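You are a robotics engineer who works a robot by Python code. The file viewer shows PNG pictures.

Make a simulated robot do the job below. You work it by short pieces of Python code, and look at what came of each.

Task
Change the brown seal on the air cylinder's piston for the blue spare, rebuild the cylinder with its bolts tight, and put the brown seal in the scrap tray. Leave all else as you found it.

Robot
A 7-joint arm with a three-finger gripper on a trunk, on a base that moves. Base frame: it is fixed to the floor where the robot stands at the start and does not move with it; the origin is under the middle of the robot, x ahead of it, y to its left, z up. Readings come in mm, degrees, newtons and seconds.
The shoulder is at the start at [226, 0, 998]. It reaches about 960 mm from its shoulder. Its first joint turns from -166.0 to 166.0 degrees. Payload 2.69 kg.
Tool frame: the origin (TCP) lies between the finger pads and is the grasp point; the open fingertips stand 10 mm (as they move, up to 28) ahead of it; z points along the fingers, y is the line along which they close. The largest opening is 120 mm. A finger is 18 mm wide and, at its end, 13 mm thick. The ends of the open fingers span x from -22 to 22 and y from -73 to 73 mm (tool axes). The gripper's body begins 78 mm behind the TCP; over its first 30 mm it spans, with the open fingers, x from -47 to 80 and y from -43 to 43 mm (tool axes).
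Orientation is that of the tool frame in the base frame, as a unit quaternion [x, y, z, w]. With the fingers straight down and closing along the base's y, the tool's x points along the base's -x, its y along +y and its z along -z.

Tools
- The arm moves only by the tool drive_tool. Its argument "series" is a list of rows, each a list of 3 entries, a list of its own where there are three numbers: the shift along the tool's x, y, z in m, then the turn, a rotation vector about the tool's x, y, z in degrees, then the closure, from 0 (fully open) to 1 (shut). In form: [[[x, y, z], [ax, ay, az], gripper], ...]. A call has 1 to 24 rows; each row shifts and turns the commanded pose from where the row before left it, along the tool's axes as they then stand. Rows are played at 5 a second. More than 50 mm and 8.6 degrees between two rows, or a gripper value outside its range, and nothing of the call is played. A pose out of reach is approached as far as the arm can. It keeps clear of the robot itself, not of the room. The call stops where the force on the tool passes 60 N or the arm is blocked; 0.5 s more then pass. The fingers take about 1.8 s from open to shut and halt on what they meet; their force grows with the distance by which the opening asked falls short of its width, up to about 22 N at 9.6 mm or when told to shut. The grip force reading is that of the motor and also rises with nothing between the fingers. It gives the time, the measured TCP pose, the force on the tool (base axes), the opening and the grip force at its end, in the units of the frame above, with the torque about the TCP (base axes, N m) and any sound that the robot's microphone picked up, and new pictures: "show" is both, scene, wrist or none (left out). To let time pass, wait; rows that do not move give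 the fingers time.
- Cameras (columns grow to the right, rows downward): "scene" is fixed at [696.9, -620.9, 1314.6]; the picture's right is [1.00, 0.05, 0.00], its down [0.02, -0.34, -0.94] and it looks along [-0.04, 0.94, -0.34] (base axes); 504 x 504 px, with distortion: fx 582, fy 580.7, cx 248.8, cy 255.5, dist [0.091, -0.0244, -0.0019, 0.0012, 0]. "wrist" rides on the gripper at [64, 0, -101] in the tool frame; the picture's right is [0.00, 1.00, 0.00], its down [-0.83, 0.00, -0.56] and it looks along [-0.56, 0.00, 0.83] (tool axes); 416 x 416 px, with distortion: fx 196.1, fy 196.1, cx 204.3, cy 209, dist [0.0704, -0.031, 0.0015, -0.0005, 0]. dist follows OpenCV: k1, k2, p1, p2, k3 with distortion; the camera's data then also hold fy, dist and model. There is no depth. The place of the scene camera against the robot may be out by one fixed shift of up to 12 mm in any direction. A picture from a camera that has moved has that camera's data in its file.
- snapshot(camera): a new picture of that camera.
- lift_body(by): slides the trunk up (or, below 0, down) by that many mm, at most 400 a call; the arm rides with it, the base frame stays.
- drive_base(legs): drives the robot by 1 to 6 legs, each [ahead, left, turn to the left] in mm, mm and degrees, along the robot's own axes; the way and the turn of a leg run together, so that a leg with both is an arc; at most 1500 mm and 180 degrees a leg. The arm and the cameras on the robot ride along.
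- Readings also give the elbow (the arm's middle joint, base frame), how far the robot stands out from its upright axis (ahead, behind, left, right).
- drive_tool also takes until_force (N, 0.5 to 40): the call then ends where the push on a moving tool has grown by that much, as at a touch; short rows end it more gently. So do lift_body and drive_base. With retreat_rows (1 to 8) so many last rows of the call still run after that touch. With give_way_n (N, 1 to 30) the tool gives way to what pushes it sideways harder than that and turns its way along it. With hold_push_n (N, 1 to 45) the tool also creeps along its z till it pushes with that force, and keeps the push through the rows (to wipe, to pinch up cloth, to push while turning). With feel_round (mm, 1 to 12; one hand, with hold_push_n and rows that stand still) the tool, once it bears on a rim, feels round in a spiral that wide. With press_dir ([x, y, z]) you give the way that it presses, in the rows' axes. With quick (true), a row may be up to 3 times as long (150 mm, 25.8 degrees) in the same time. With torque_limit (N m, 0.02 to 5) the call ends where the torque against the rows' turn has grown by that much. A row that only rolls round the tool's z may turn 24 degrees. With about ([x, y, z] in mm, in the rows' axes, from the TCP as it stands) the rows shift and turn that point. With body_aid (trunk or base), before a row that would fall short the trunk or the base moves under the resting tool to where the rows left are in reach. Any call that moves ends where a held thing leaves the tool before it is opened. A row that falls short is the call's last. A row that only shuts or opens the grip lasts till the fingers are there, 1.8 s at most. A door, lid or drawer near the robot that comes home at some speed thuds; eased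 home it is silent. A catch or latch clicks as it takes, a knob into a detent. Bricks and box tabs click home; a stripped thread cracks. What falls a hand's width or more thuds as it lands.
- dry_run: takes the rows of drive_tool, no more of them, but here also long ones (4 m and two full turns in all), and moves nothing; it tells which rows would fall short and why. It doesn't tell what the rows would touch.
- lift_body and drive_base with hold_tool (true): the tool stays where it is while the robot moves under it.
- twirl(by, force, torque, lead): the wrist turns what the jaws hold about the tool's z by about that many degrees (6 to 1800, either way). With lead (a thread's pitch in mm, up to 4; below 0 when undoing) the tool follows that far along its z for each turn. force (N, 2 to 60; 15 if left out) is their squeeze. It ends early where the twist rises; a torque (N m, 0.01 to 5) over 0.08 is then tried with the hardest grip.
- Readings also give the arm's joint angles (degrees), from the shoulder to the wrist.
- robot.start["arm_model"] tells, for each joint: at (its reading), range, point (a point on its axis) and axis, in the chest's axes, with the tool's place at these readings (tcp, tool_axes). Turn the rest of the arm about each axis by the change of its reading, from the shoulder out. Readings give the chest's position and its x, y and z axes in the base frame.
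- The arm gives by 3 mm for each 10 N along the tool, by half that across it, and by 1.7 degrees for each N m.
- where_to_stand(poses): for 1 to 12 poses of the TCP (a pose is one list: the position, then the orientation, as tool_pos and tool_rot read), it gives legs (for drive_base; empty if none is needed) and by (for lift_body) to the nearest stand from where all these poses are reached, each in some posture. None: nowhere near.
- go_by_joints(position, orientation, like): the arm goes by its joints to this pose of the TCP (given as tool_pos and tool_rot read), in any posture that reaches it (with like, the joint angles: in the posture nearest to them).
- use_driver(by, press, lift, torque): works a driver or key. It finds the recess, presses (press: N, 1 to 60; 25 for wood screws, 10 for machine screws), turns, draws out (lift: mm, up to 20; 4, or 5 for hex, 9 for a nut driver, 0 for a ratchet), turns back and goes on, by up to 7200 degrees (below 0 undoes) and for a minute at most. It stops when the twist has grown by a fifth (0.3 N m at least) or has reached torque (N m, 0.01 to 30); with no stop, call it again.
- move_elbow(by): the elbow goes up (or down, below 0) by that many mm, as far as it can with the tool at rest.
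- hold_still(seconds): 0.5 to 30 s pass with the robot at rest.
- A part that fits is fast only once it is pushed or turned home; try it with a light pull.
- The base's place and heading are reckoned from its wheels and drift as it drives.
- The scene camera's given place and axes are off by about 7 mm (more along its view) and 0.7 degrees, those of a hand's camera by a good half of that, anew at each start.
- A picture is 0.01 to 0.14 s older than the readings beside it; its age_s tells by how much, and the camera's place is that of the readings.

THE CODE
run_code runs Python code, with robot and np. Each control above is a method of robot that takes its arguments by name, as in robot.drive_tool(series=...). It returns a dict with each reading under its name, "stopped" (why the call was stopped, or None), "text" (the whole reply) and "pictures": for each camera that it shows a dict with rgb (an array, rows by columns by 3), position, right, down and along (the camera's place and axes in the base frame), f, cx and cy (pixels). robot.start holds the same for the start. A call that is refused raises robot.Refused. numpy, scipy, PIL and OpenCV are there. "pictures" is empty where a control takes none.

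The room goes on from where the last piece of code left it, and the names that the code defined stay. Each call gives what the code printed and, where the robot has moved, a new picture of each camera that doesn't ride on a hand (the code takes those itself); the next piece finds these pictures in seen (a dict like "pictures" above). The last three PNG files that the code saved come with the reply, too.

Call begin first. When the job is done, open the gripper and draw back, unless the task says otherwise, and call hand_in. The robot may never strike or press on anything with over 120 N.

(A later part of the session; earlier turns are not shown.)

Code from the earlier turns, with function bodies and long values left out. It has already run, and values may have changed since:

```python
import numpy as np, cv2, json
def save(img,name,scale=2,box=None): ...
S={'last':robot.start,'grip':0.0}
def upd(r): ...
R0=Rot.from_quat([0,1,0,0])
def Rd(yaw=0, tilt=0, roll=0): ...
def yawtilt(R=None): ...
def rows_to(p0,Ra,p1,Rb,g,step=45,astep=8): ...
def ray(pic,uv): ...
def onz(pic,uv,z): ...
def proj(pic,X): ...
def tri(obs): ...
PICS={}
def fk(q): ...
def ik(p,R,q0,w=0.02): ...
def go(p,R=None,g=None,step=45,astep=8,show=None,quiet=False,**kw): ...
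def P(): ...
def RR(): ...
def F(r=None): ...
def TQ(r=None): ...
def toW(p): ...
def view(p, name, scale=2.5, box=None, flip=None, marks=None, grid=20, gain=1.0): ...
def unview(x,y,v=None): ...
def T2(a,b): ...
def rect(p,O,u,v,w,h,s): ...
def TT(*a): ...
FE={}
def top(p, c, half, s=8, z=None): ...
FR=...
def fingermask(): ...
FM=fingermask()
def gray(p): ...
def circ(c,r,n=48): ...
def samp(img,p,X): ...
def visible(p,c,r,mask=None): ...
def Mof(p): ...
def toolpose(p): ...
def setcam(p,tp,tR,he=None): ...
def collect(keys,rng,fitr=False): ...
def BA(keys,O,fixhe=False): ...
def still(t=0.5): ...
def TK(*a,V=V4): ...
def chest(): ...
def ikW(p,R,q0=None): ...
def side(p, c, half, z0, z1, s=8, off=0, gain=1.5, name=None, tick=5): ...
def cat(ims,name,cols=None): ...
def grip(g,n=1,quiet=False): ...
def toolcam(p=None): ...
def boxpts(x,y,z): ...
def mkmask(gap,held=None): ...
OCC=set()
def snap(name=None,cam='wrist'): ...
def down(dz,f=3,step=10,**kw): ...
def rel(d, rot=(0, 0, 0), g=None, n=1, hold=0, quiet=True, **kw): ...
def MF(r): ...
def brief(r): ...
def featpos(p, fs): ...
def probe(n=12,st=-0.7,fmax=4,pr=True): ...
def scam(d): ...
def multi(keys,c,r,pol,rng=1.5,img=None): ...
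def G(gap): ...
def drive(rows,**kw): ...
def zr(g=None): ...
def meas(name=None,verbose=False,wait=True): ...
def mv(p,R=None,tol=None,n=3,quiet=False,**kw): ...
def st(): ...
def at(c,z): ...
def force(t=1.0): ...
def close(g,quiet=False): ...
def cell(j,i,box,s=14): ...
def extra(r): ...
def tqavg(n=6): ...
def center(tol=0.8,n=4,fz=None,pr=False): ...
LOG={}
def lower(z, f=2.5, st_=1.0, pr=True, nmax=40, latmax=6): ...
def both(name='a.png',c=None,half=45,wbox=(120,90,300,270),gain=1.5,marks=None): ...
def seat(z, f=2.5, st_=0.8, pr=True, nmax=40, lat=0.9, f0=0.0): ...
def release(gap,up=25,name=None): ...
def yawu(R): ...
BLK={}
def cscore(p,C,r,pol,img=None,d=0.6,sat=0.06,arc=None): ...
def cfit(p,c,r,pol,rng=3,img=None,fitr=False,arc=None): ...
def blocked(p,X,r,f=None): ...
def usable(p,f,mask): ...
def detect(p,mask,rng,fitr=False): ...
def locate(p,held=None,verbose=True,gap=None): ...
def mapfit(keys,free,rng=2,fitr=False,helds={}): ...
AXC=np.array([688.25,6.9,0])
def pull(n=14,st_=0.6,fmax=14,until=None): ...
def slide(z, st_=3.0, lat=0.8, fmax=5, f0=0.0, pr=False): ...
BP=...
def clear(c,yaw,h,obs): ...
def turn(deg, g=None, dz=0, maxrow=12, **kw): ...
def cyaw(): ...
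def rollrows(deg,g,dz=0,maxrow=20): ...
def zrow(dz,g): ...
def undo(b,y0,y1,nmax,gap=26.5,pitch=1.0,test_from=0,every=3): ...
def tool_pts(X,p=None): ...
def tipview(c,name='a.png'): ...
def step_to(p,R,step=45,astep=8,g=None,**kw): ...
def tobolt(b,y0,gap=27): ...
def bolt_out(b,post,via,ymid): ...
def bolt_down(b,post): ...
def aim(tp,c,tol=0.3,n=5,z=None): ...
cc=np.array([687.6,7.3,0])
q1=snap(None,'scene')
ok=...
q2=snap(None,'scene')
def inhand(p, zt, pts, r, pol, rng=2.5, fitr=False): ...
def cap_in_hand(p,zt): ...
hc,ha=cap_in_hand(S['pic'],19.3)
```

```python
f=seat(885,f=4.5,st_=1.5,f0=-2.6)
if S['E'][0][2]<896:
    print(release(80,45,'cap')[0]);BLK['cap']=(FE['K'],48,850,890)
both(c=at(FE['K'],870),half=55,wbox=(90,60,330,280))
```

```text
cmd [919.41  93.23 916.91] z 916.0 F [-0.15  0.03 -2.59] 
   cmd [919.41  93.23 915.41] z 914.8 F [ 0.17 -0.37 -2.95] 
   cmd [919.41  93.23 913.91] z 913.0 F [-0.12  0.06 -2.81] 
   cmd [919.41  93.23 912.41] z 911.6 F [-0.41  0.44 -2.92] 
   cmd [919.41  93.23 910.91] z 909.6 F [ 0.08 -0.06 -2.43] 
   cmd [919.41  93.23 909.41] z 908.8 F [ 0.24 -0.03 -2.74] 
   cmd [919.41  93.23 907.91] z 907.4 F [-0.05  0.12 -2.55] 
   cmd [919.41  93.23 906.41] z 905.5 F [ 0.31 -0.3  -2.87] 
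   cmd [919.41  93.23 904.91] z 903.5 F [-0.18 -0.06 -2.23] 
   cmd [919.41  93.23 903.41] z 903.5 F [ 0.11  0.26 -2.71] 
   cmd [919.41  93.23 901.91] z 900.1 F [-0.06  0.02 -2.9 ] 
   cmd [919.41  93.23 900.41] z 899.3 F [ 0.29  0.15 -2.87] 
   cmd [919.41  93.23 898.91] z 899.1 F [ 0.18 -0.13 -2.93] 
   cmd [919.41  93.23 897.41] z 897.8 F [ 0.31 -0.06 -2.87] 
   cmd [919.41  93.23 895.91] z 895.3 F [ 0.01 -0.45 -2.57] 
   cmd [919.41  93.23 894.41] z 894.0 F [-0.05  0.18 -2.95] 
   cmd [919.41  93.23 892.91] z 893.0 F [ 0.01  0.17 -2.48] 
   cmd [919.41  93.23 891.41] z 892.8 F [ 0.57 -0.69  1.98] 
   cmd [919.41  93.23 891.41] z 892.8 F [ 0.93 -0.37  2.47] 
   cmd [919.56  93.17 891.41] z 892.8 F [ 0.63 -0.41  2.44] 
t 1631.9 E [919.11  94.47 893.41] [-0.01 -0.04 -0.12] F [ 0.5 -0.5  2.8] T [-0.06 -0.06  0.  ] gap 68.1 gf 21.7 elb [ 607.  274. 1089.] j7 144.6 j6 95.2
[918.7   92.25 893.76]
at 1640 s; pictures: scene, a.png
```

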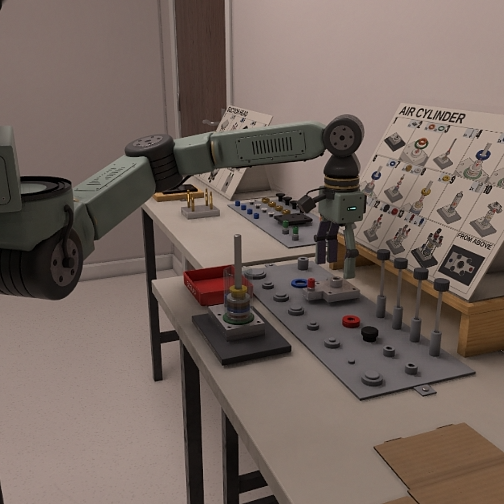

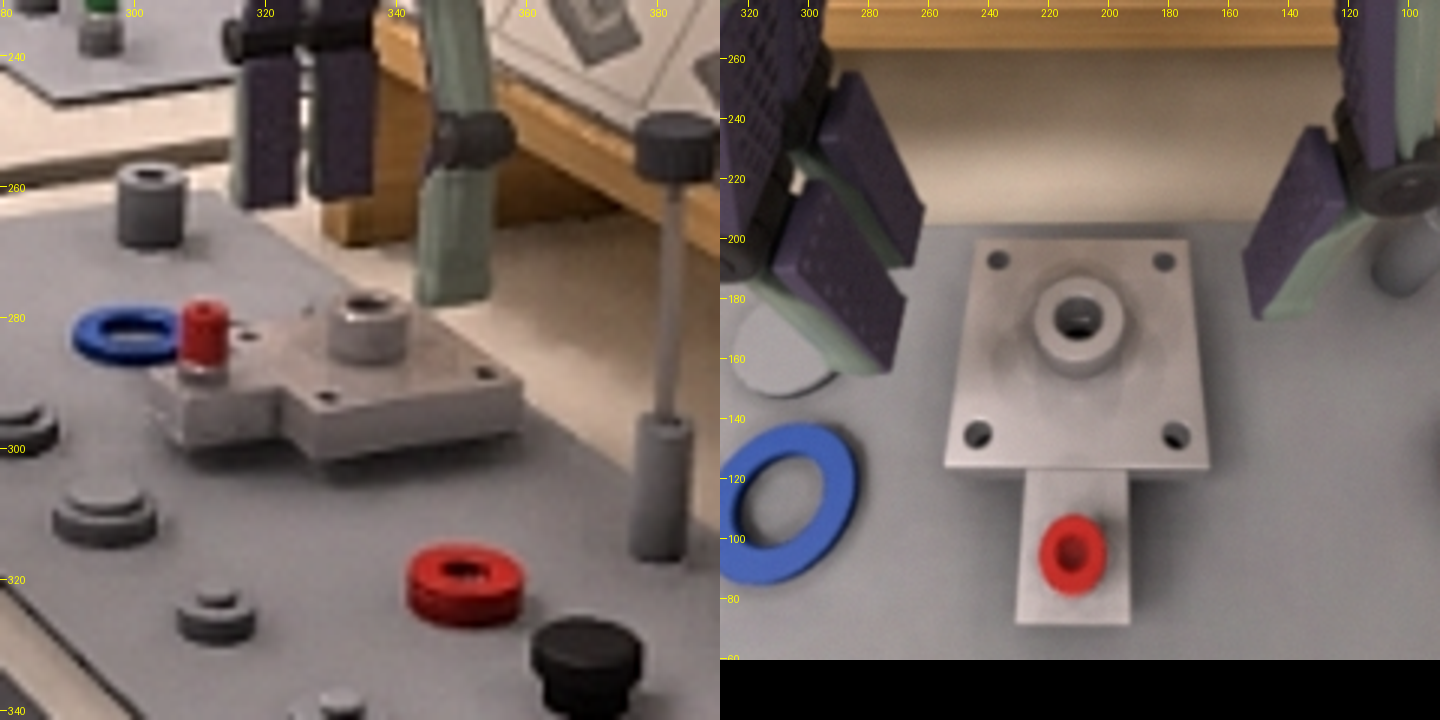

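```python
mv([880,80,1085],Rd(0),quiet=True)
mv(at(AXC,1085),Rd(0),g=0.15,tol=1,quiet=True)
for b in BP: FE['h'+b]=at(BP[b],881.5);FR['h'+b]=(2.7,-1)
FE['bfit']=np.array([686.8,60,904.]);FR['bfit']=(3.0,-1)
OCC.update(['h'+b for b in BP]+['bfit'])
mv(at(AXC,1015),Rd(0),step=15,until_force=4,quiet=True)
ks=[]
for i,y in enumerate((0,45,90,135,180,270)):
    mv(at(AXC,1015),Rd(y),quiet=True);meas(f'n{i}',True);ks.append(f'n{i}')
cat([top(PICS[k],at(AXC,881.5)+[0,12,0],(45,60),4.2)*1.3 for k in ks],'a.png',3)
cat([view(PICS[k],None,3,(120,60,300,260),gain=1.3) for k in('n0','n2','n4')],'b.png',3)
```

```text
loc [ 688.44    6.64 1014.28] [ 0.   -0.06 -0.39] corr [ 0.01 -0.13 -0.02] [('D', 0.03)]
loc [ 688.45    6.54 1014.57] [45.28 -0.05  0.1 ] corr [0.13 0.51 0.28] [('C', 0.16), ('F', 0.11), ('G', 0.08)]
loc [ 688.61    6.26 1016.33] [89.99 -0.14  0.11] corr [1.19 0.28 0.09] [('E', 0.14), ('F', 0.12)]
loc [ 688.18    6.83 1014.2 ] [134.84  -0.01  -0.12] corr [0.55 0.36 0.05] [('B', 0.05), ('C', 0.07), ('D', 0.05), ('E', 0.08)]
loc [ 688.32    7.   1016.09] [179.85   0.08  -0.02] corr [0. 0. 0.] []
loc [ 688.03    7.14 1015.44] [-90.03  -0.01   0.3 ] corr [ 0.12 -0.27  0.08] [('D', 0.04)]
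at 1664 s; pictures: scene, a.png, b.png
```

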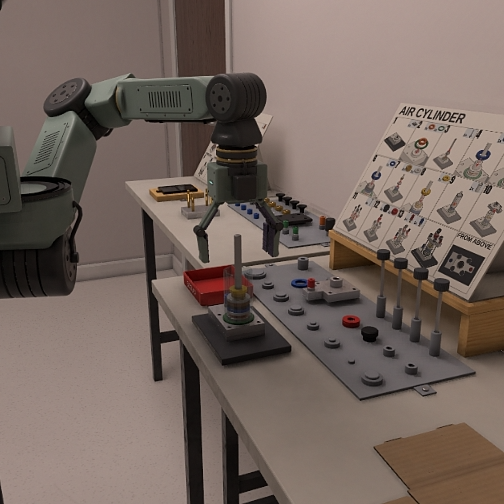

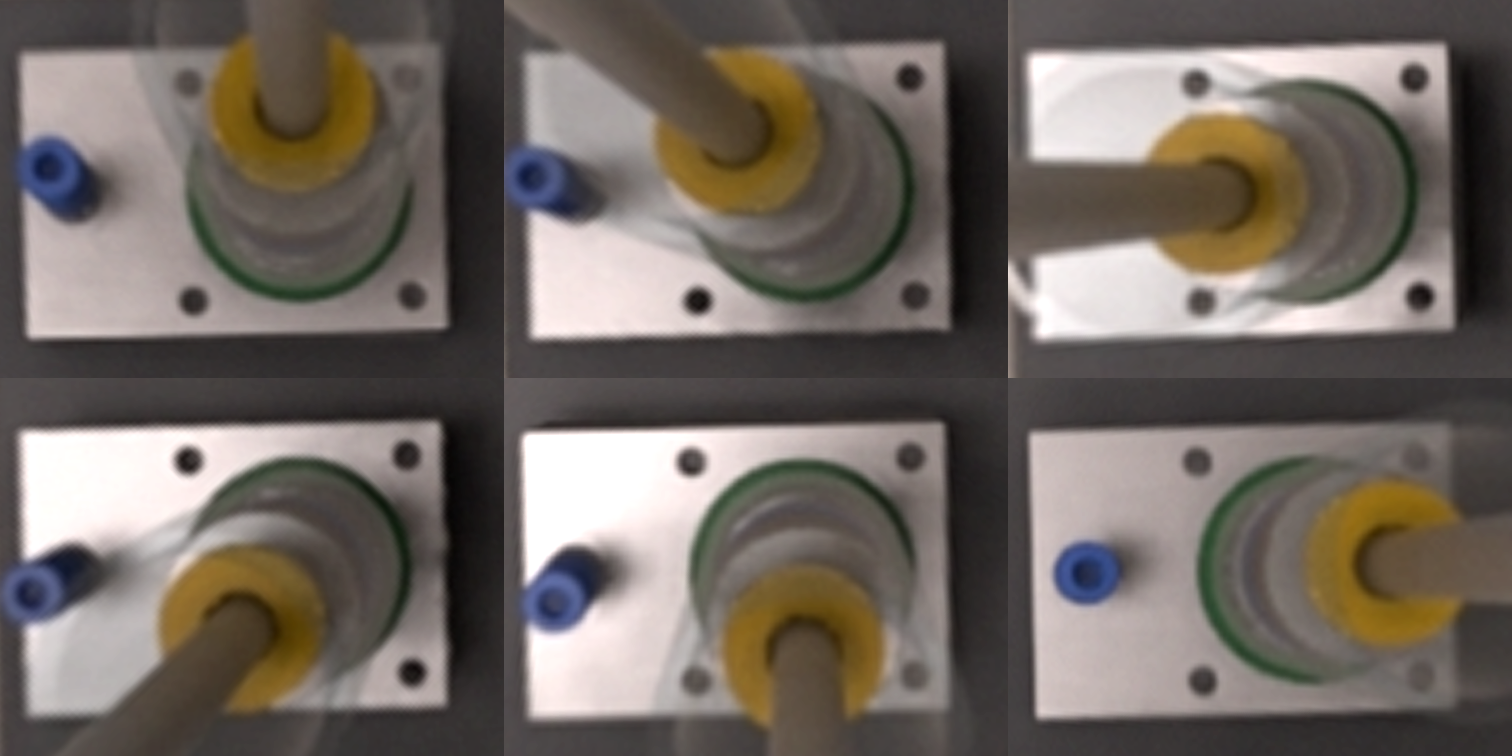

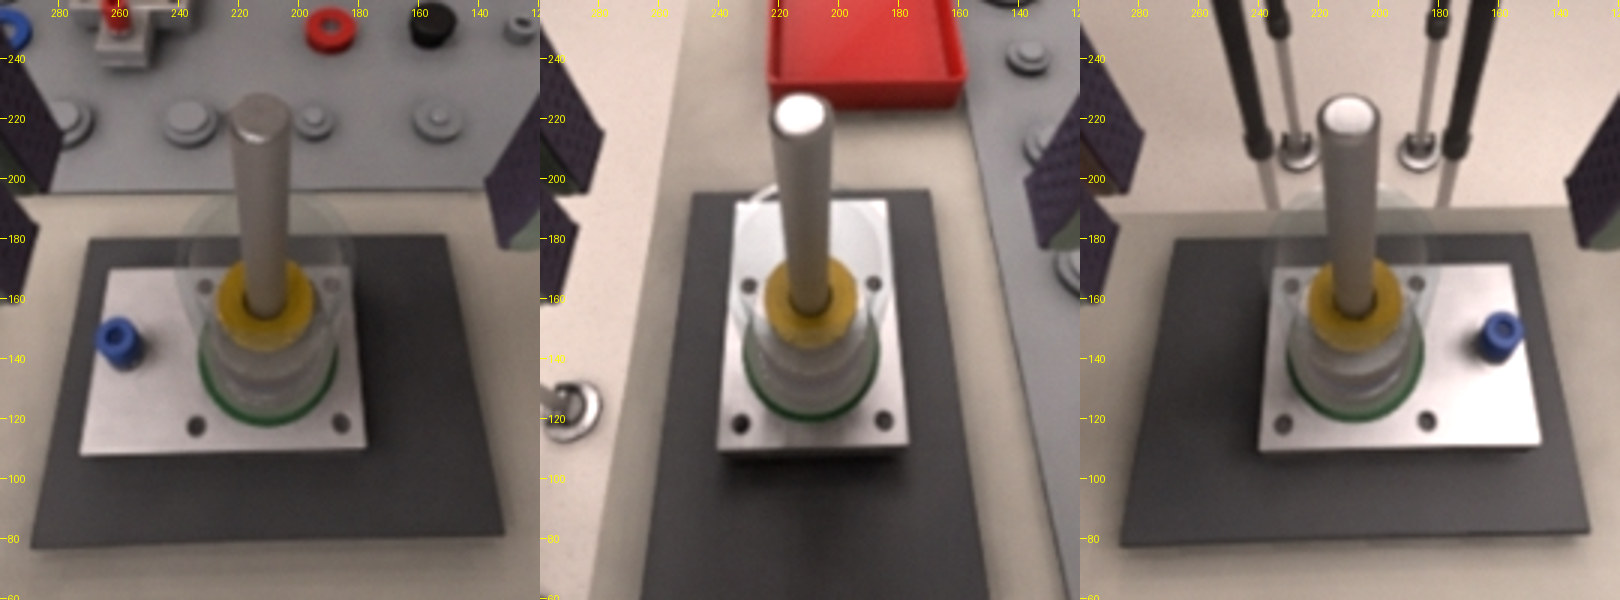

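```python
HB=['h'+b for b in BP]
for f in HB: OCC.discard(f);FR[f]=(3.1,-1)
BLK.pop('tube');BLK['stack']=(AXC,19.5,882,925);BLK['yel']=(AXC,14.5,925,939);BLK['rod']=(AXC,6,880,1031)
def usable(p,f,mask):
    r,pol=FR[f]
    if f in OCC or not visible(p,FE[f],r-1.5,mask): return False
    dv=FE[f]-p['position'];dist=np.linalg.norm(dv)
    if -dv[2]/dist<0.55 or dist>350 or r*196/dist<1.9: return False
    return not blocked(p,FE[f],r,f)
mapfit(ks,HB);mapfit(ks,HB,1,True);mapfit(ks,HB,1)
H_=np.array([FE[f] for f in HB]);print(H_.mean(0),np.degrees(np.arctan2(*( (FE['hbFL']+FE['hbFR']-FE['hbNL']-FE['hbNR'])[[1,0]]))),np.degrees(np.arctan2(-(FE['hbFL']+FE['hbNL']-FE['hbFR']-FE['hbNR'])[0],103.8)))
for k in ks: locate(PICS[k])
for k in ks:
    p=PICS[k];print(k,cfit(p,at(AXC,1030),5.8,(0,'far'),2,fitr=True),cfit(p,at(AXC,938.5),14.3,(0,'near'),2,fitr=True))
```

```text
hbNR [662.64 -19.19 881.98] 6
hbNL [661.44  32.62 882.  ] 5
hbFR [714.59 -17.99 881.91] 6
hbFL [713.41  33.87 881.74] 5
n 34 med 0.038837981783274245 max 0.334635318183075
hbNR [3.  3.1 2.6 2.5 3.3 3.4]
hbNL [2.9 2.4 3.1 3.3 3. ]
hbFR [3.4 2.6 3.  3.  3.2 3.2]
hbFL [3.2 3.1 2.6 3.  3.2]
hbNR [662.64 -19.2  882.03] 6
hbNL [661.43  32.64 881.92] 5
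hbFR [714.57 -17.99 881.84] 6
hbFL [713.4   33.88 881.76] 5
n 34 med 0.036013312311027335 max 0.2793578831719117
[688.01   7.33 881.89] 1.353248122347202 1.3142691255237744
loc [ 688.46    6.6  1014.32] [ 0.01 -0.06 -0.39] corr [ 0.03 -0.17  0.02] [('D', 0.03), ('E', 0.03), ('hbNR', 0.05), ('hbNL', 0.04), ('hbFR', 0.06), ('hbFL', 0.01)]
loc [ 688.42    6.43 1014.59] [45.3  -0.05  0.12] corr [0.11 0.4  0.31] [('C', 0.17), ('F', 0.06), ('G', 0.12), ('hbNR', 0.1), ('hbNL', 0.09), ('hbFR', 0.14)]
loc [ 688.7     6.26 1016.18] [89.99 -0.14  0.11] corr [ 1.28  0.29 -0.06] [('E', 0.09), ('F', 0.11), ('hbNR', 0.03), ('hbNL', 0.08), ('hbFR', 0.08), ('hbFL', 0.02)]
loc [ 688.05    6.92 1014.45] [134.81  -0.02  -0.15] corr [0.43 0.45 0.3 ] [('B', 0.11), ('C', 0.07), ('D', 0.05), ('E', 0.19), ('hbNR', 0.17), ('hbFR', 0.08), ('hbFL', 0.03)]
loc [ 688.43    6.69 1015.96] [179.88   0.08  -0.03] corr [ 0.11 -0.31 -0.13] [('hbNR', 0.12), ('hbNL', 0.21), ('hbFR', 0.21), ('hbFL', 0.05)]
loc [ 688.37    7.18 1014.91] [-90.03  -0.01   0.29] corr [ 0.46 -0.24 -0.46] [('D', 0.1), ('hbNR', 0.27), ('hbNL', 0.1), ('hbFR', 0.05), ('hbFL', 0.06)]
n0 (array([ 688.25,    7.5 , 1030.  ]), 5.75, np.float64(0.3678331321182068)) (array([689.05,   6.5 , 938.5 ]), 15.650000000000002, np.float64(0.316152240603527))
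n1 (array([ 687.2,    6.8, 1030. ]), 6.1, np.float64(0.38076721013143217)) (array([687.4 ,   6.85, 938.5 ]), 14.350000000000001, np.float64(0.37173116897083786))
n2 (array([ 687.5 ,    9.15, 1030.  ]), 4.4, np.float64(0.9234868675984342)) (array([688.5 ,   6.15, 938.5 ]), 14.45, np.float64(0.40070054227469815))
n3 (array([ 687.5 ,    7.65, 1030.  ]), 5.95, np.float64(0.6182367682392366)) (array([689.6,   6.7, 938.5]), 14.350000000000001, np.float64(0.43375360155369397))
n4 (array([ 687.05,    7.1 , 1030.  ]), 4.5, np.float64(0.7153331421662659)) (array([689.85,   7.8 , 938.5 ]), 14.65, np.float64(0.32032217231627685))
n5 (array([ 688.45,    7.55, 1030.  ]), 5.95, np.float64(0.609131077850394)) (array([690.15,   6.8 , 938.5 ]), 15.25, np.float64(0.1865609973012655))
at 1664 s; pictures: none, as the robot has not moved
```

```python
AXC=np.array([688.0,7.3,0])
for b in BP: BP[b]=at(FE['h'+b],0)
mv(at(AXC,1015),Rd(90),g=G(58),tol=0.5,quiet=True)
mv(at(AXC,974),step=8,until_force=3,tol=0.3)
close(G(49));close(G(38));S['held']=(24,0,95)
print(center(pr=True,fz=0));close(1.0);print(center(pr=True,fz=0));meas('tube_grasp',True);LOG['tube']=dict(pick=S['E'][0].copy())
for i in range(7):
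    r=rel([0,0,1.0],hold=3);f=MF(r);print('  ',P(),f,TQ(),r['finger_gap'],extra(r) or '')
    if f[2]<-9:break
meas();st();both(c=at(AXC,930),half=45,wbox=(110,80,310,280))
```

```text
t 1678.0 E [688.08   7.89 973.94] [89.95 -0.08 -0.07] F [ 0.1  0.3 -0.3] T [-0.02 -0.01 -0.03] gap 57.8 gf 0.0 elb [ 517.  318. 1140.] j7 24.0 j6 98.7
t 1679.5 P [686.4   8.8 974.4] ypr [90.  -0.2  0. ] F [0.1 0.3 0. ] T [-0.01  0.    0.02] gap 48.9 gf 0.3 elb [ 514.  320. 1136.] j [-71, 104, 64, 132, 62, 99, 24]  
t 1681.2 P [686.6   8.8 974.7] ypr [90.  0. -0.] F [1.4 0.2 0.5] T [ 0.   -0.04 -0.01] gap 47.3 gf 18.3 elb [ 514.  320. 1136.] j [-71, 104, 64, 132, 62, 99, 24]  
  c [1.66 0.2  1.19] [-0.01 -0.03 -0.07]
  c [0.49 0.05 0.09] [-0.05 -0.03 -0.04]
[0.49 0.05 0.09]
t 1684.6 P [686.8   8.7 974.7] ypr [90.  -0.2  0. ] F [ 0.6 -0.3 -0. ] T [-0.04 -0.01 -0.02] gap 47.3 gf 18.4 elb [ 514.  320. 1139.] j [-71, 104, 64, 132, 62, 99, 24]  
  c [ 0.14  0.09 -0.25] [-0.   -0.03 -0.02]
[ 0.14  0.09 -0.25]
loc [687.54   8.   974.55] [89.98 -0.09 -0.02] corr [0.53 0.29 0.17] [('E', 0.1), ('F', 0.11), ('hbNR', 0.11), ('hbFR', 0.14)]
   [686.3    9.06 975.3 ] [ 0.6   0.01 -0.67] [-0.01 -0.03 -0.01] 47.3 
   [688.45   8.26 975.7 ] [ 0.19 -0.02 -0.62] [0.03 0.02 0.  ] 47.3 
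   [687.7    8.79 977.  ] [-0.06 -0.02 -0.48] [ 0.04 -0.02  0.  ] 47.3 
   [687.39   8.82 978.1 ] [ 0.15 -0.17 -0.49] [ 0.03 -0.02  0.02] 47.3 
   [688.1    8.95 977.9 ] [-0.07 -0.36 -0.55] [-0.04  0.01  0.01] 47.3 
   [687.53   8.65 978.8 ] [ 0.27  0.25 -0.63] [ 0.04 -0.02 -0.03] 47.3 
   [686.82   7.21 979.9 ] [ 0.3   0.52 -1.27] [ 0.03  0.01 -0.04] 47.3 
t 1692.8 E [688.04   7.29 981.21] [89.95 -0.09 -0.04] F [-0.1 -0.4 -0.9] T [ 0.01 -0.02 -0.01] gap 47.3 gf 18.4 elb [ 519.  319. 1141.] j7 24.0 j6 99.3
at 1693 s; pictures: scene, a.png
```

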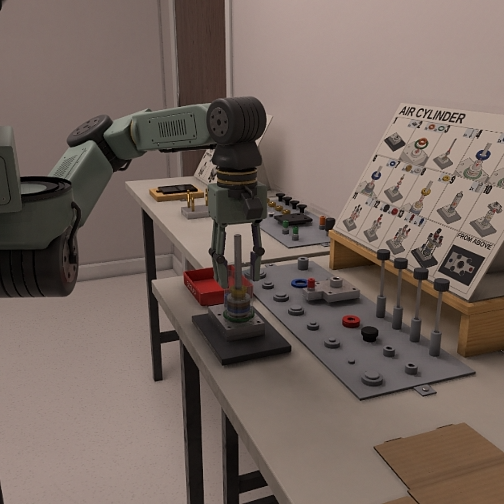

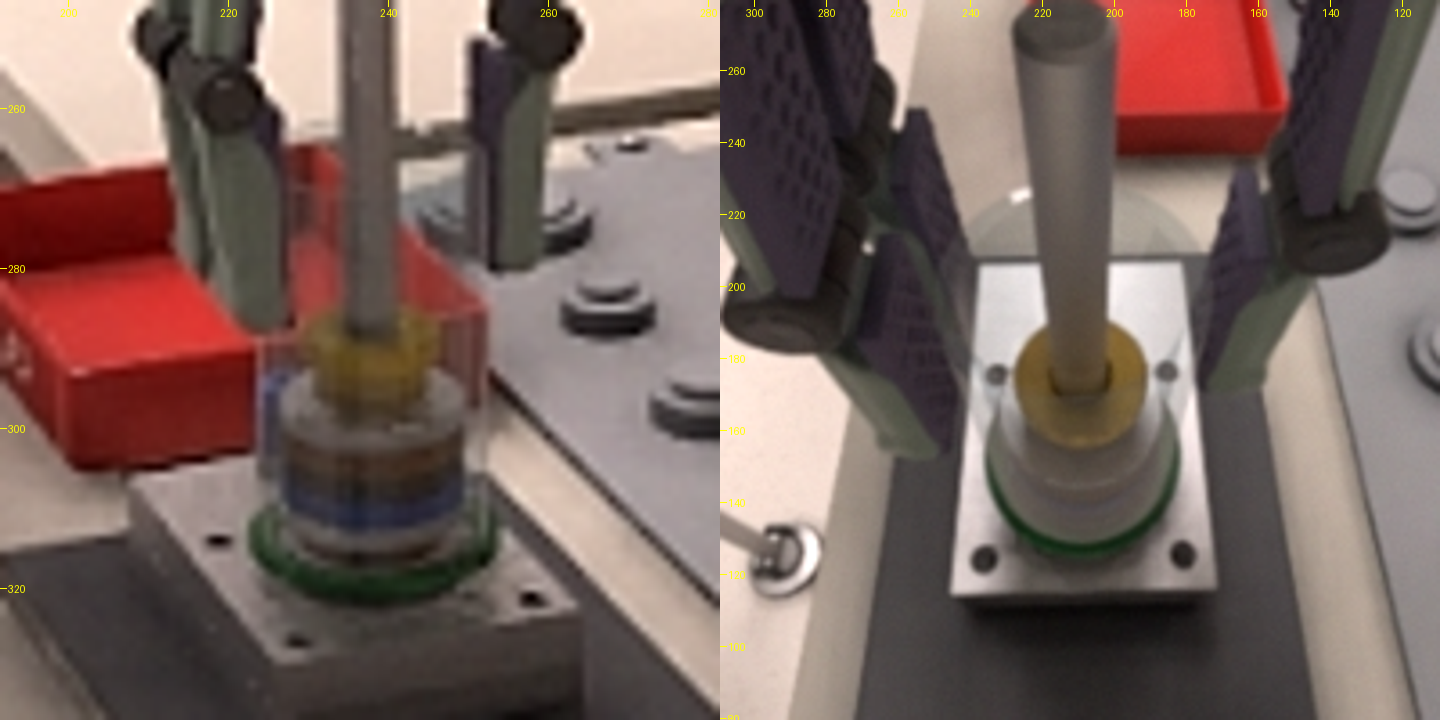

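```python
ok=slide(1020,st_=2.5,f0=-0.6,fmax=1.5,lat=0.6)
q1=snap(None,'scene')
if ok: ok=slide(1135,st_=8,f0=-0.6,fmax=1.5)
q2=snap(None,'scene')
cat([view(q,None,6,(195,175,285,340),gain=1.5) for q in(q1,q2)],'a.png')
```

```text
worst [-0.49  0.38  0.38] t 1707.7 E [ 687.23    7.88 1019.95] [89.95 -0.13 -0.07] F [-0.2  0.1 -0.3] T [0.05 0.01 0.  ] gap 47.3 gf 19.2 elb [ 516.  309. 1158.] j7 24.8 j6 102.4
worst [-0.31  0.34  0.48] t 1721.7 E [ 687.72    7.07 1134.27] [89.95 -0.12 -0.03] F [ 0.  -0.1 -0.5] T [0.   0.01 0.  ] gap 47.3 gf 18.3 elb [ 516.  284. 1211.] j7 27.5 j6 111.9
at 1722 s; pictures: scene, a.png
```

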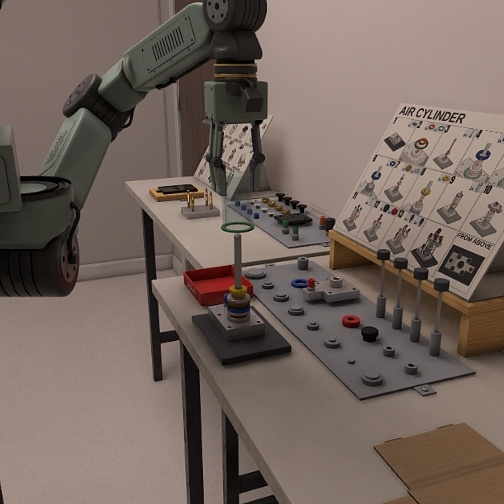

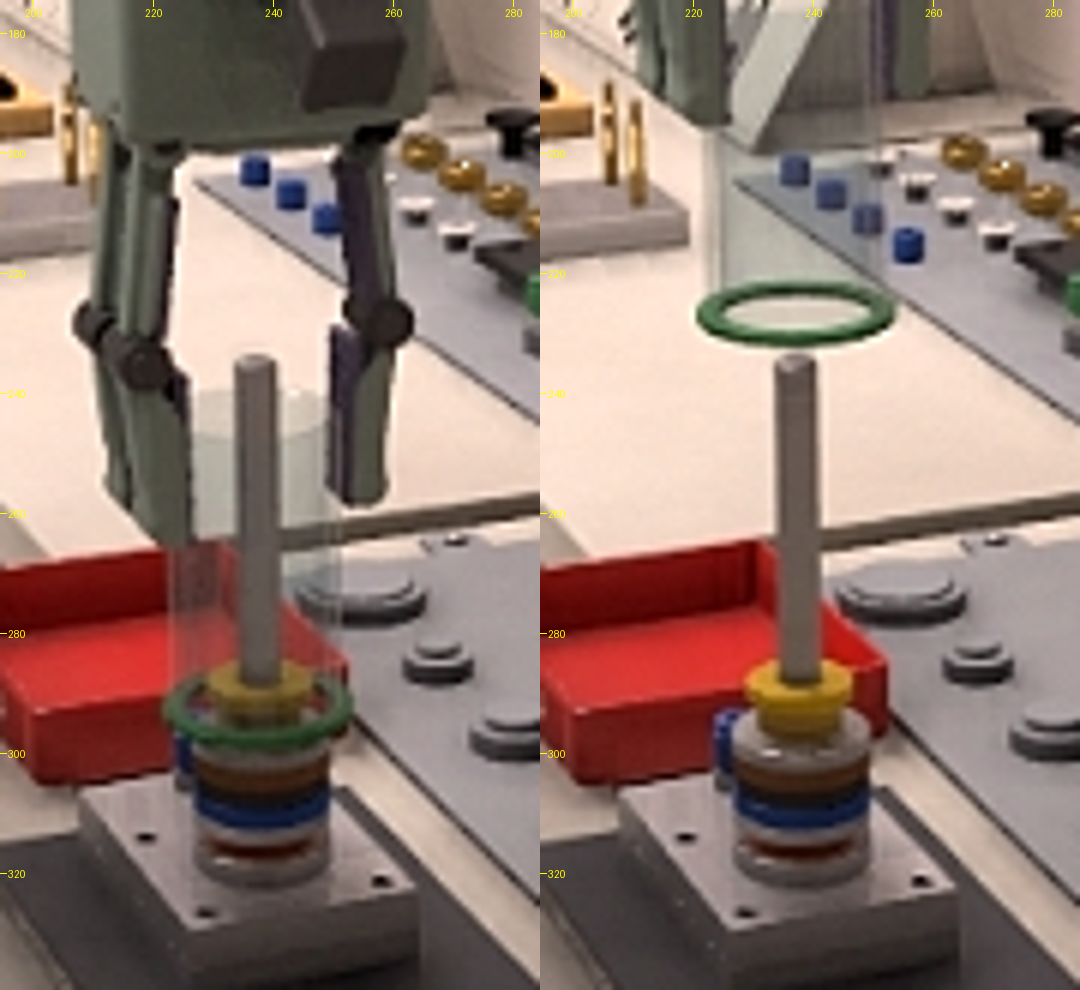

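```python
S['held']=(28,0,95)
qs=[]
step_to([775,7,1135],Rd(90),step=14)
step_to([780,7,995],Rd(90),step=16);qs.append(snap(None,'scene'))
step_to([812,100,995],Rd(90),step=14)
step_to([830,184,995],Rd(75),step=14,astep=3)
step_to(at(FE['J'],980),Rd(60),step=12,astep=3);S['Rt']=Rd(60);OCC.add('J')
meas(None,True);mv(at(FE['J'],955),step=6,tol=0.5)
qs.append(snap(None,'scene'))
both(c=at(FE['J'],880),half=45,wbox=(110,60,310,260))
```

```text
loc [929.08 184.33 981.3 ] [60.    0.1  -0.02] corr [0.04 0.14 0.26] [('A', 0.14), ('B', 0.09)]
t 1736.9 E [928.19 183.67 954.7 ] [60.05 -0.4   0.15] F [-0.1 -0.3 -0.2] T [-0.03 -0.01  0.  ] gap 47.3 gf 18.8 elb [ 591.  282. 1119.] j7 98.4 j6 100.4
at 1737 s; pictures: scene, a.png
```

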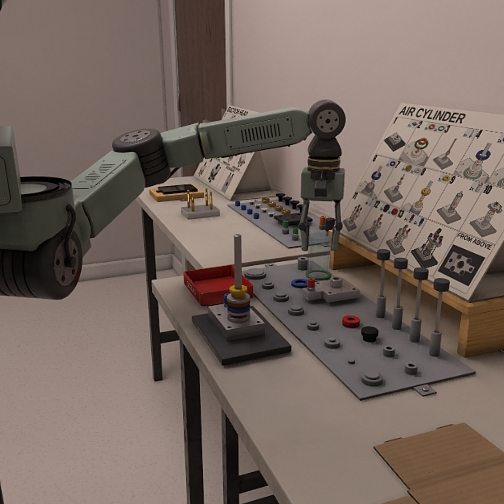

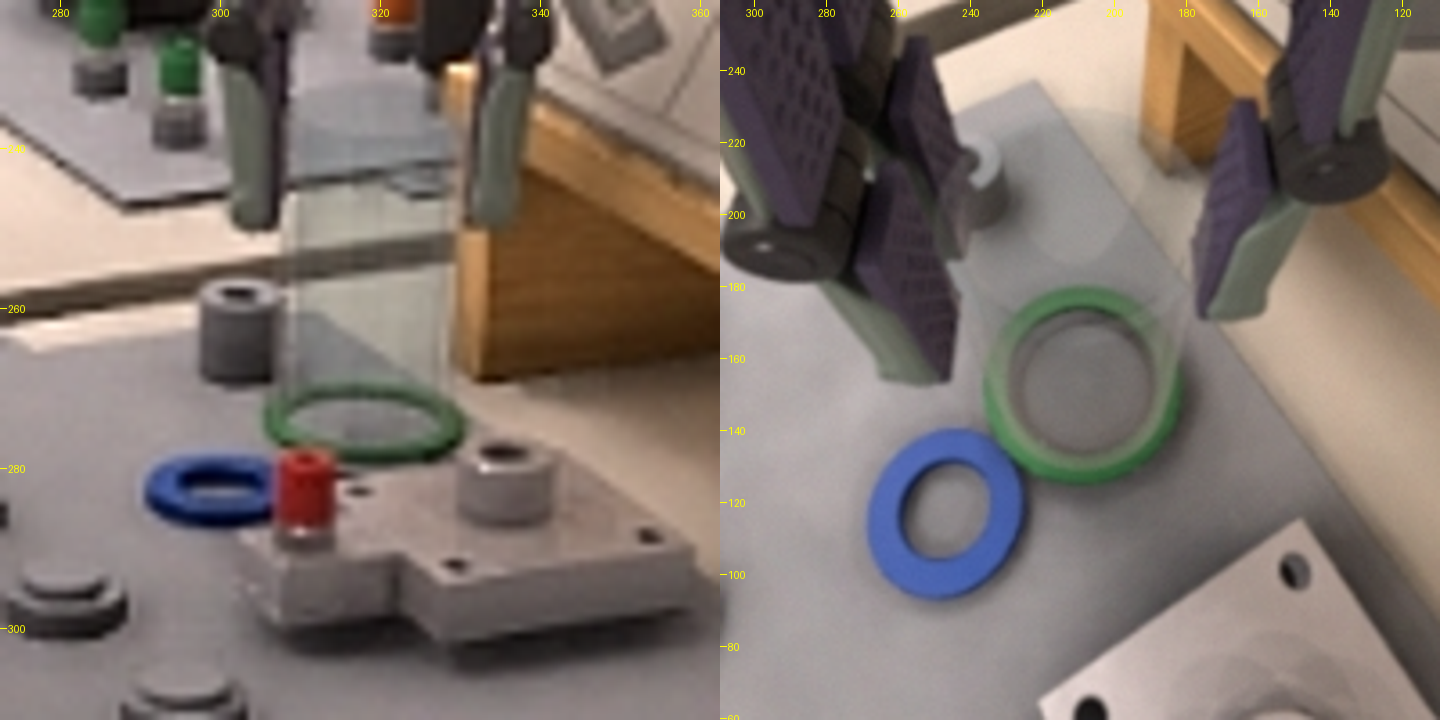

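```python
aim([0,0.2,92],FE['J'],tol=0.4)
f=seat(935,f=2,st_=1.2,f0=-0.6)
if S['E'][0][2]<945:
    print(release(60,45,'tube')[0]);BLK['tube']=(FE['J'],25,850,940)
both(c=at(FE['J'],880),half=45,wbox=(110,60,310,260))
```

```text
aim err [ 0.15 -0.13] z 863.0 nf 1 [60.03 -0.46  0.06]
   cmd [929.12 183.46 953.83] z 952.9 F [ 0.21  0.21 -0.55] 
   cmd [929.12 183.46 952.63] z 951.7 F [-0.1  -0.08 -0.55] 
   cmd [929.12 183.46 951.43] z 949.9 F [-0.07  0.33 -0.7 ] 
   cmd [929.12 183.46 950.23] z 949.0 F [ 0.16 -0.12 -0.78] 
   cmd [929.12 183.46 949.03] z 946.2 F [ 0.11  0.13 -0.24] 
   cmd [929.12 183.46 947.83] z 945.9 F [ 0.04  0.48 -0.78] 
   cmd [929.12 183.46 946.63] z 946.0 F [ 0.05 -0.01 -0.87] 
   cmd [929.12 183.46 945.43] z 943.7 F [ 0.02 -0.32 -0.43] 
   cmd [929.12 183.46 944.23] z 944.0 F [ 0.27  0.06 -0.61] 
   cmd [929.12 183.46 943.03] z 943.7 F [0.52 0.51 1.5 ] 
   cmd [929.12 183.46 943.03] z 943.7 F [0.63 0.54 1.94] 
t 1750.0 E [928.63 183.49 942.73] [60.06 -0.4   0.09] F [0.7 0.2 2. ] T [0.02 0.   0.02] gap 47.3 gf 18.3 elb [ 592.  282. 1114.] j7 98.2 j6 99.5
[929.33 183.1  942.42]
at 1756 s; pictures: scene, a.png
```

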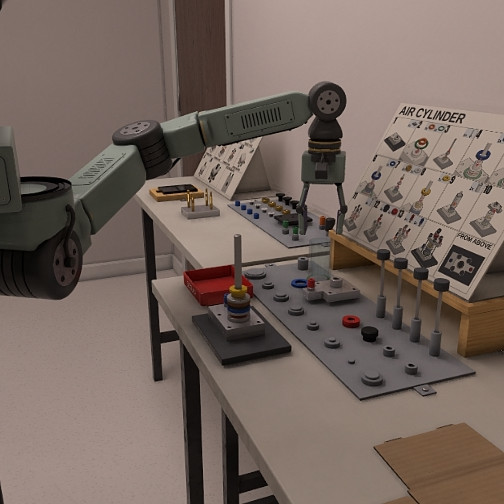

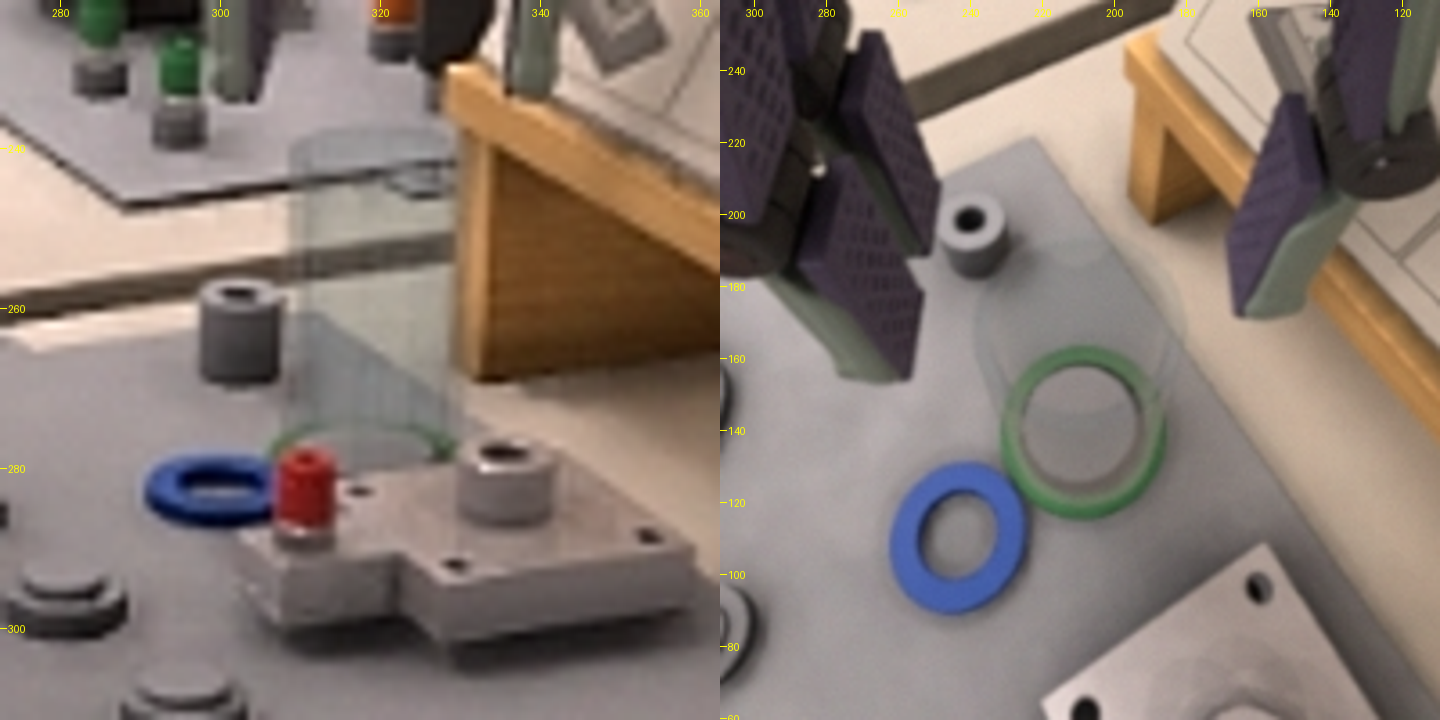

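```python
mv([900,150,1060],Rd(90),quiet=True)
mv([800,-60,1060],Rd(90),g=0.0,quiet=True)
mv([700,-120,1030],Rd(90,-15),quiet=True)
mv([688,-100,960],Rd(90,-30),quiet=True)
mv([688,-50,950],Rd(90,-30),step=12,until_force=4,quiet=True);meas('u0',True)
mv([688,-45,920],Rd(90,-36),step=10,until_force=4,quiet=True);meas('u1',True)
p=PICS['u1']
cat([side(p,AXC,28,875,950,12,0,tick=2,gain=1.5),side(p,AXC,28,875,950,12,19,tick=2,gain=1.5)],'a.png')
```

```text
loc [687.83 -48.4  947.6 ] [89.94 -0.06 29.9 ] corr [ 0.17 -0.54 -1.29] [('E', 1.12), ('G', 0.08), ('hbNR', 0.58), ('hbFR', 0.18)]
loc [686.89 -44.3  922.6 ] [90.01 -0.07 36.21] corr [0. 0. 0.] []
at 1769 s; pictures: scene, a.png
```

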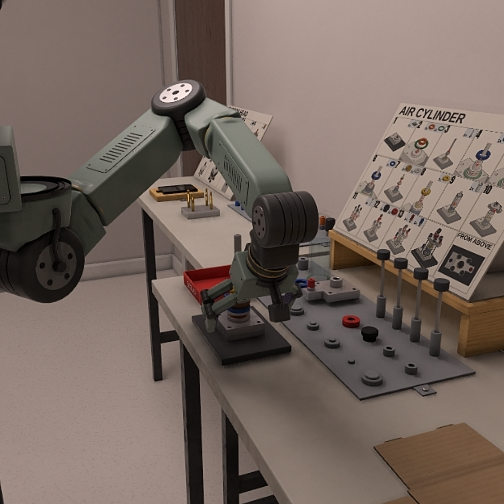

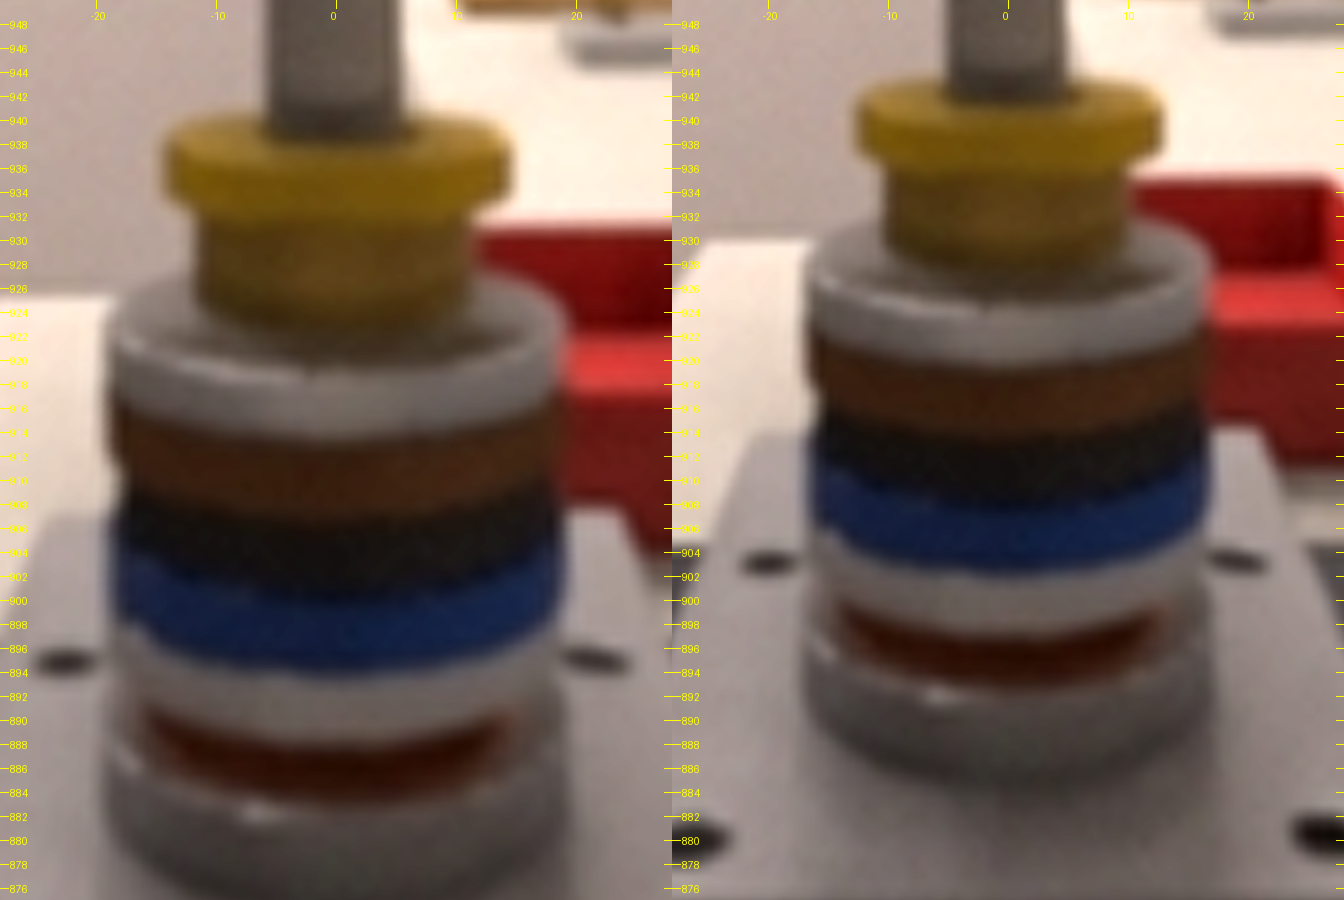

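```python
_toolpose=toolpose
S['delta']=0.0
def toolpose(p):
    t,R=_toolpose(p);return t+S['delta']*(R.apply([0,0,1.])+[0,0,1.]),R
for dl in(0,-3,-6,-9):
    S['delta']=dl;out=[]
    for k in('u0','u1','v1'):
        p=PICS[k];setcam(p,*toolpose(p))
        for f in HB+['G','F']:
            if k=='v1' and f in HB: continue
            if not visible(p,FE[f],2,FM) or blocked(p,FE[f],2,f): continue
            c,_,s=cfit(p,FE[f],*FR[f],7)
            if s>0.25: out.append((k,f,np.round(c-FE[f],1)[:2].tolist()))
    print(dl,out)
```

```text
0 [('u0', 'hbNR', [0.0, 1.8]), ('u0', 'hbNL', [-0.2, 1.6]), ('u0', 'hbFR', [0.1, 2.2]), ('u0', 'hbFL', [0.9, 2.2]), ('u0', 'G', [7.4, 2.4]), ('u1', 'hbNR', [-0.5, 3.5]), ('u1', 'hbNL', [-0.5, 3.8]), ('u1', 'hbFR', [0.0, 3.8]), ('u1', 'hbFL', [-0.0, 4.0]), ('v1', 'F', [0.3, 2.2])]
-3 [('u0', 'hbNR', [0.1, -0.2]), ('u0', 'hbNL', [-0.1, -0.5]), ('u0', 'hbFR', [0.0, 0.3]), ('u0', 'hbFL', [0.8, 0.0]), ('u0', 'G', [7.8, 1.1]), ('u1', 'hbNR', [-0.2, 0.8]), ('u1', 'hbNL', [-0.4, 0.7]), ('u1', 'hbFR', [-0.1, 1.1]), ('u1', 'hbFL', [-0.2, 0.9]), ('v1', 'F', [-0.2, 0.2])]
-6 [('u0', 'hbNR', [0.2, -2.1]), ('u0', 'hbNL', [0.0, -2.6]), ('u0', 'hbFR', [-0.0, -1.6]), ('u0', 'hbFL', [0.8, -2.1]), ('u0', 'G', [7.4, -0.4]), ('u1', 'hbNR', [-0.0, -2.0]), ('u1', 'hbNL', [-0.2, -2.4]), ('u1', 'hbFR', [-0.3, -1.6]), ('u1', 'hbFL', [-0.4, -2.2]), ('v1', 'F', [-0.9, -2.1])]
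-9 [('u0', 'hbNR', [0.4, -4.1]), ('u0', 'hbNL', [0.1, -4.7]), ('u0', 'hbFR', [-0.1, -3.6]), ('u0', 'hbFL', [0.7, -4.1]), ('u0', 'G', [7.7, -1.8]), ('u1', 'hbNR', [0.1, -4.7]), ('u1', 'hbNL', [0.0, -5.5]), ('u1', 'hbFR', [-0.5, -4.4]), ('u1', 'hbFL', [-0.5, -5.4]), ('v1', 'F', [-1.3, -4.1])]
at 1769 s; pictures: none, as the robot has not moved
```

```python
S['delta']=-3.4;p=PICS['u1'];setcam(p,*toolpose(p))
cat([side(p,AXC,28,875,950,12,0,tick=2,gain=1.5),side(p,AXC,28,875,950,12,19,tick=2,gain=1.5)],'a.png')
meas();mv([688,-100,960],Rd(90,-30),quiet=True)
mv([700,-120,1040],Rd(90,-10),quiet=True)
mv([700,-100,1080],Rd(90),quiet=True)
mv(at(AXC,1080),Rd(90),g=G(56),tol=0.8,quiet=True)
mv(at(AXC,966),step=12,until_force=4,tol=0.4)
f=lower(944,f=1.5,st_=1.0)
both('b.png',c=at(AXC,975),half=55,wbox=(100,100,320,320))
```

```text
t 1787.2 E [688.62   7.85 965.69] [90.   -0.28  0.41] F [ 0.1 -0.3 -0.2] T [-0.   -0.01  0.04] gap 55.9 gf 0.1 elb [ 520.  319. 1130.] j7 23.2 j6 99.1
   cmd z 964.7 [688.28   8.11 965.  ] [-0.14  0.02 -0.05] [-0.02  0.01  0.  ] 
   cmd z 963.7 [687.11   8.93 964.3 ] [-0.49 -0.01  0.37] [0.01 0.03 0.  ] 
   cmd z 962.7 [687.87   8.94 962.1 ] [ 0.3   0.31 -0.16] [ 0.01  0.01 -0.01] 
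   cmd z 961.7 [687.6    9.05 961.7 ] [-0.3   0.37 -0.03] [ 0.01 -0.    0.  ] 
   cmd z 960.7 [687.43   8.91 960.5 ] [-0.31  0.08 -0.02] [-0.01 -0.01  0.  ] 
   cmd z 959.7 [688.2    8.69 958.5 ] [-0.38  0.2  -0.08] [-0.01 -0.03  0.  ] 
   cmd z 958.7 [687.64   8.38 957.9 ] [-0.18  0.29 -0.22] [0.01 0.02 0.  ] 
   cmd z 957.7 [687.4    8.59 957.5 ] [-0.01  0.36 -0.35] [-0.02  0.02  0.03] 
   cmd z 956.7 [688.16   8.6  956.6 ] [-0.17  0.11  0.22] [-0.01  0.    0.02] 
   cmd z 955.7 [688.16   8.6  956.6 ] [0.21 0.13 3.26] [ 0.01 -0.02 -0.03] 
t 1796.7 E [688.47   7.88 956.92] [90.04 -0.22  0.31] F [0.1 0.  2.8] T [-0.03 -0.01 -0.01] gap 55.9 gf 0.0 elb [ 522.  321. 1126.] j7 23.1 j6 98.5
at 1797 s; pictures: scene, a.png, b.png
```

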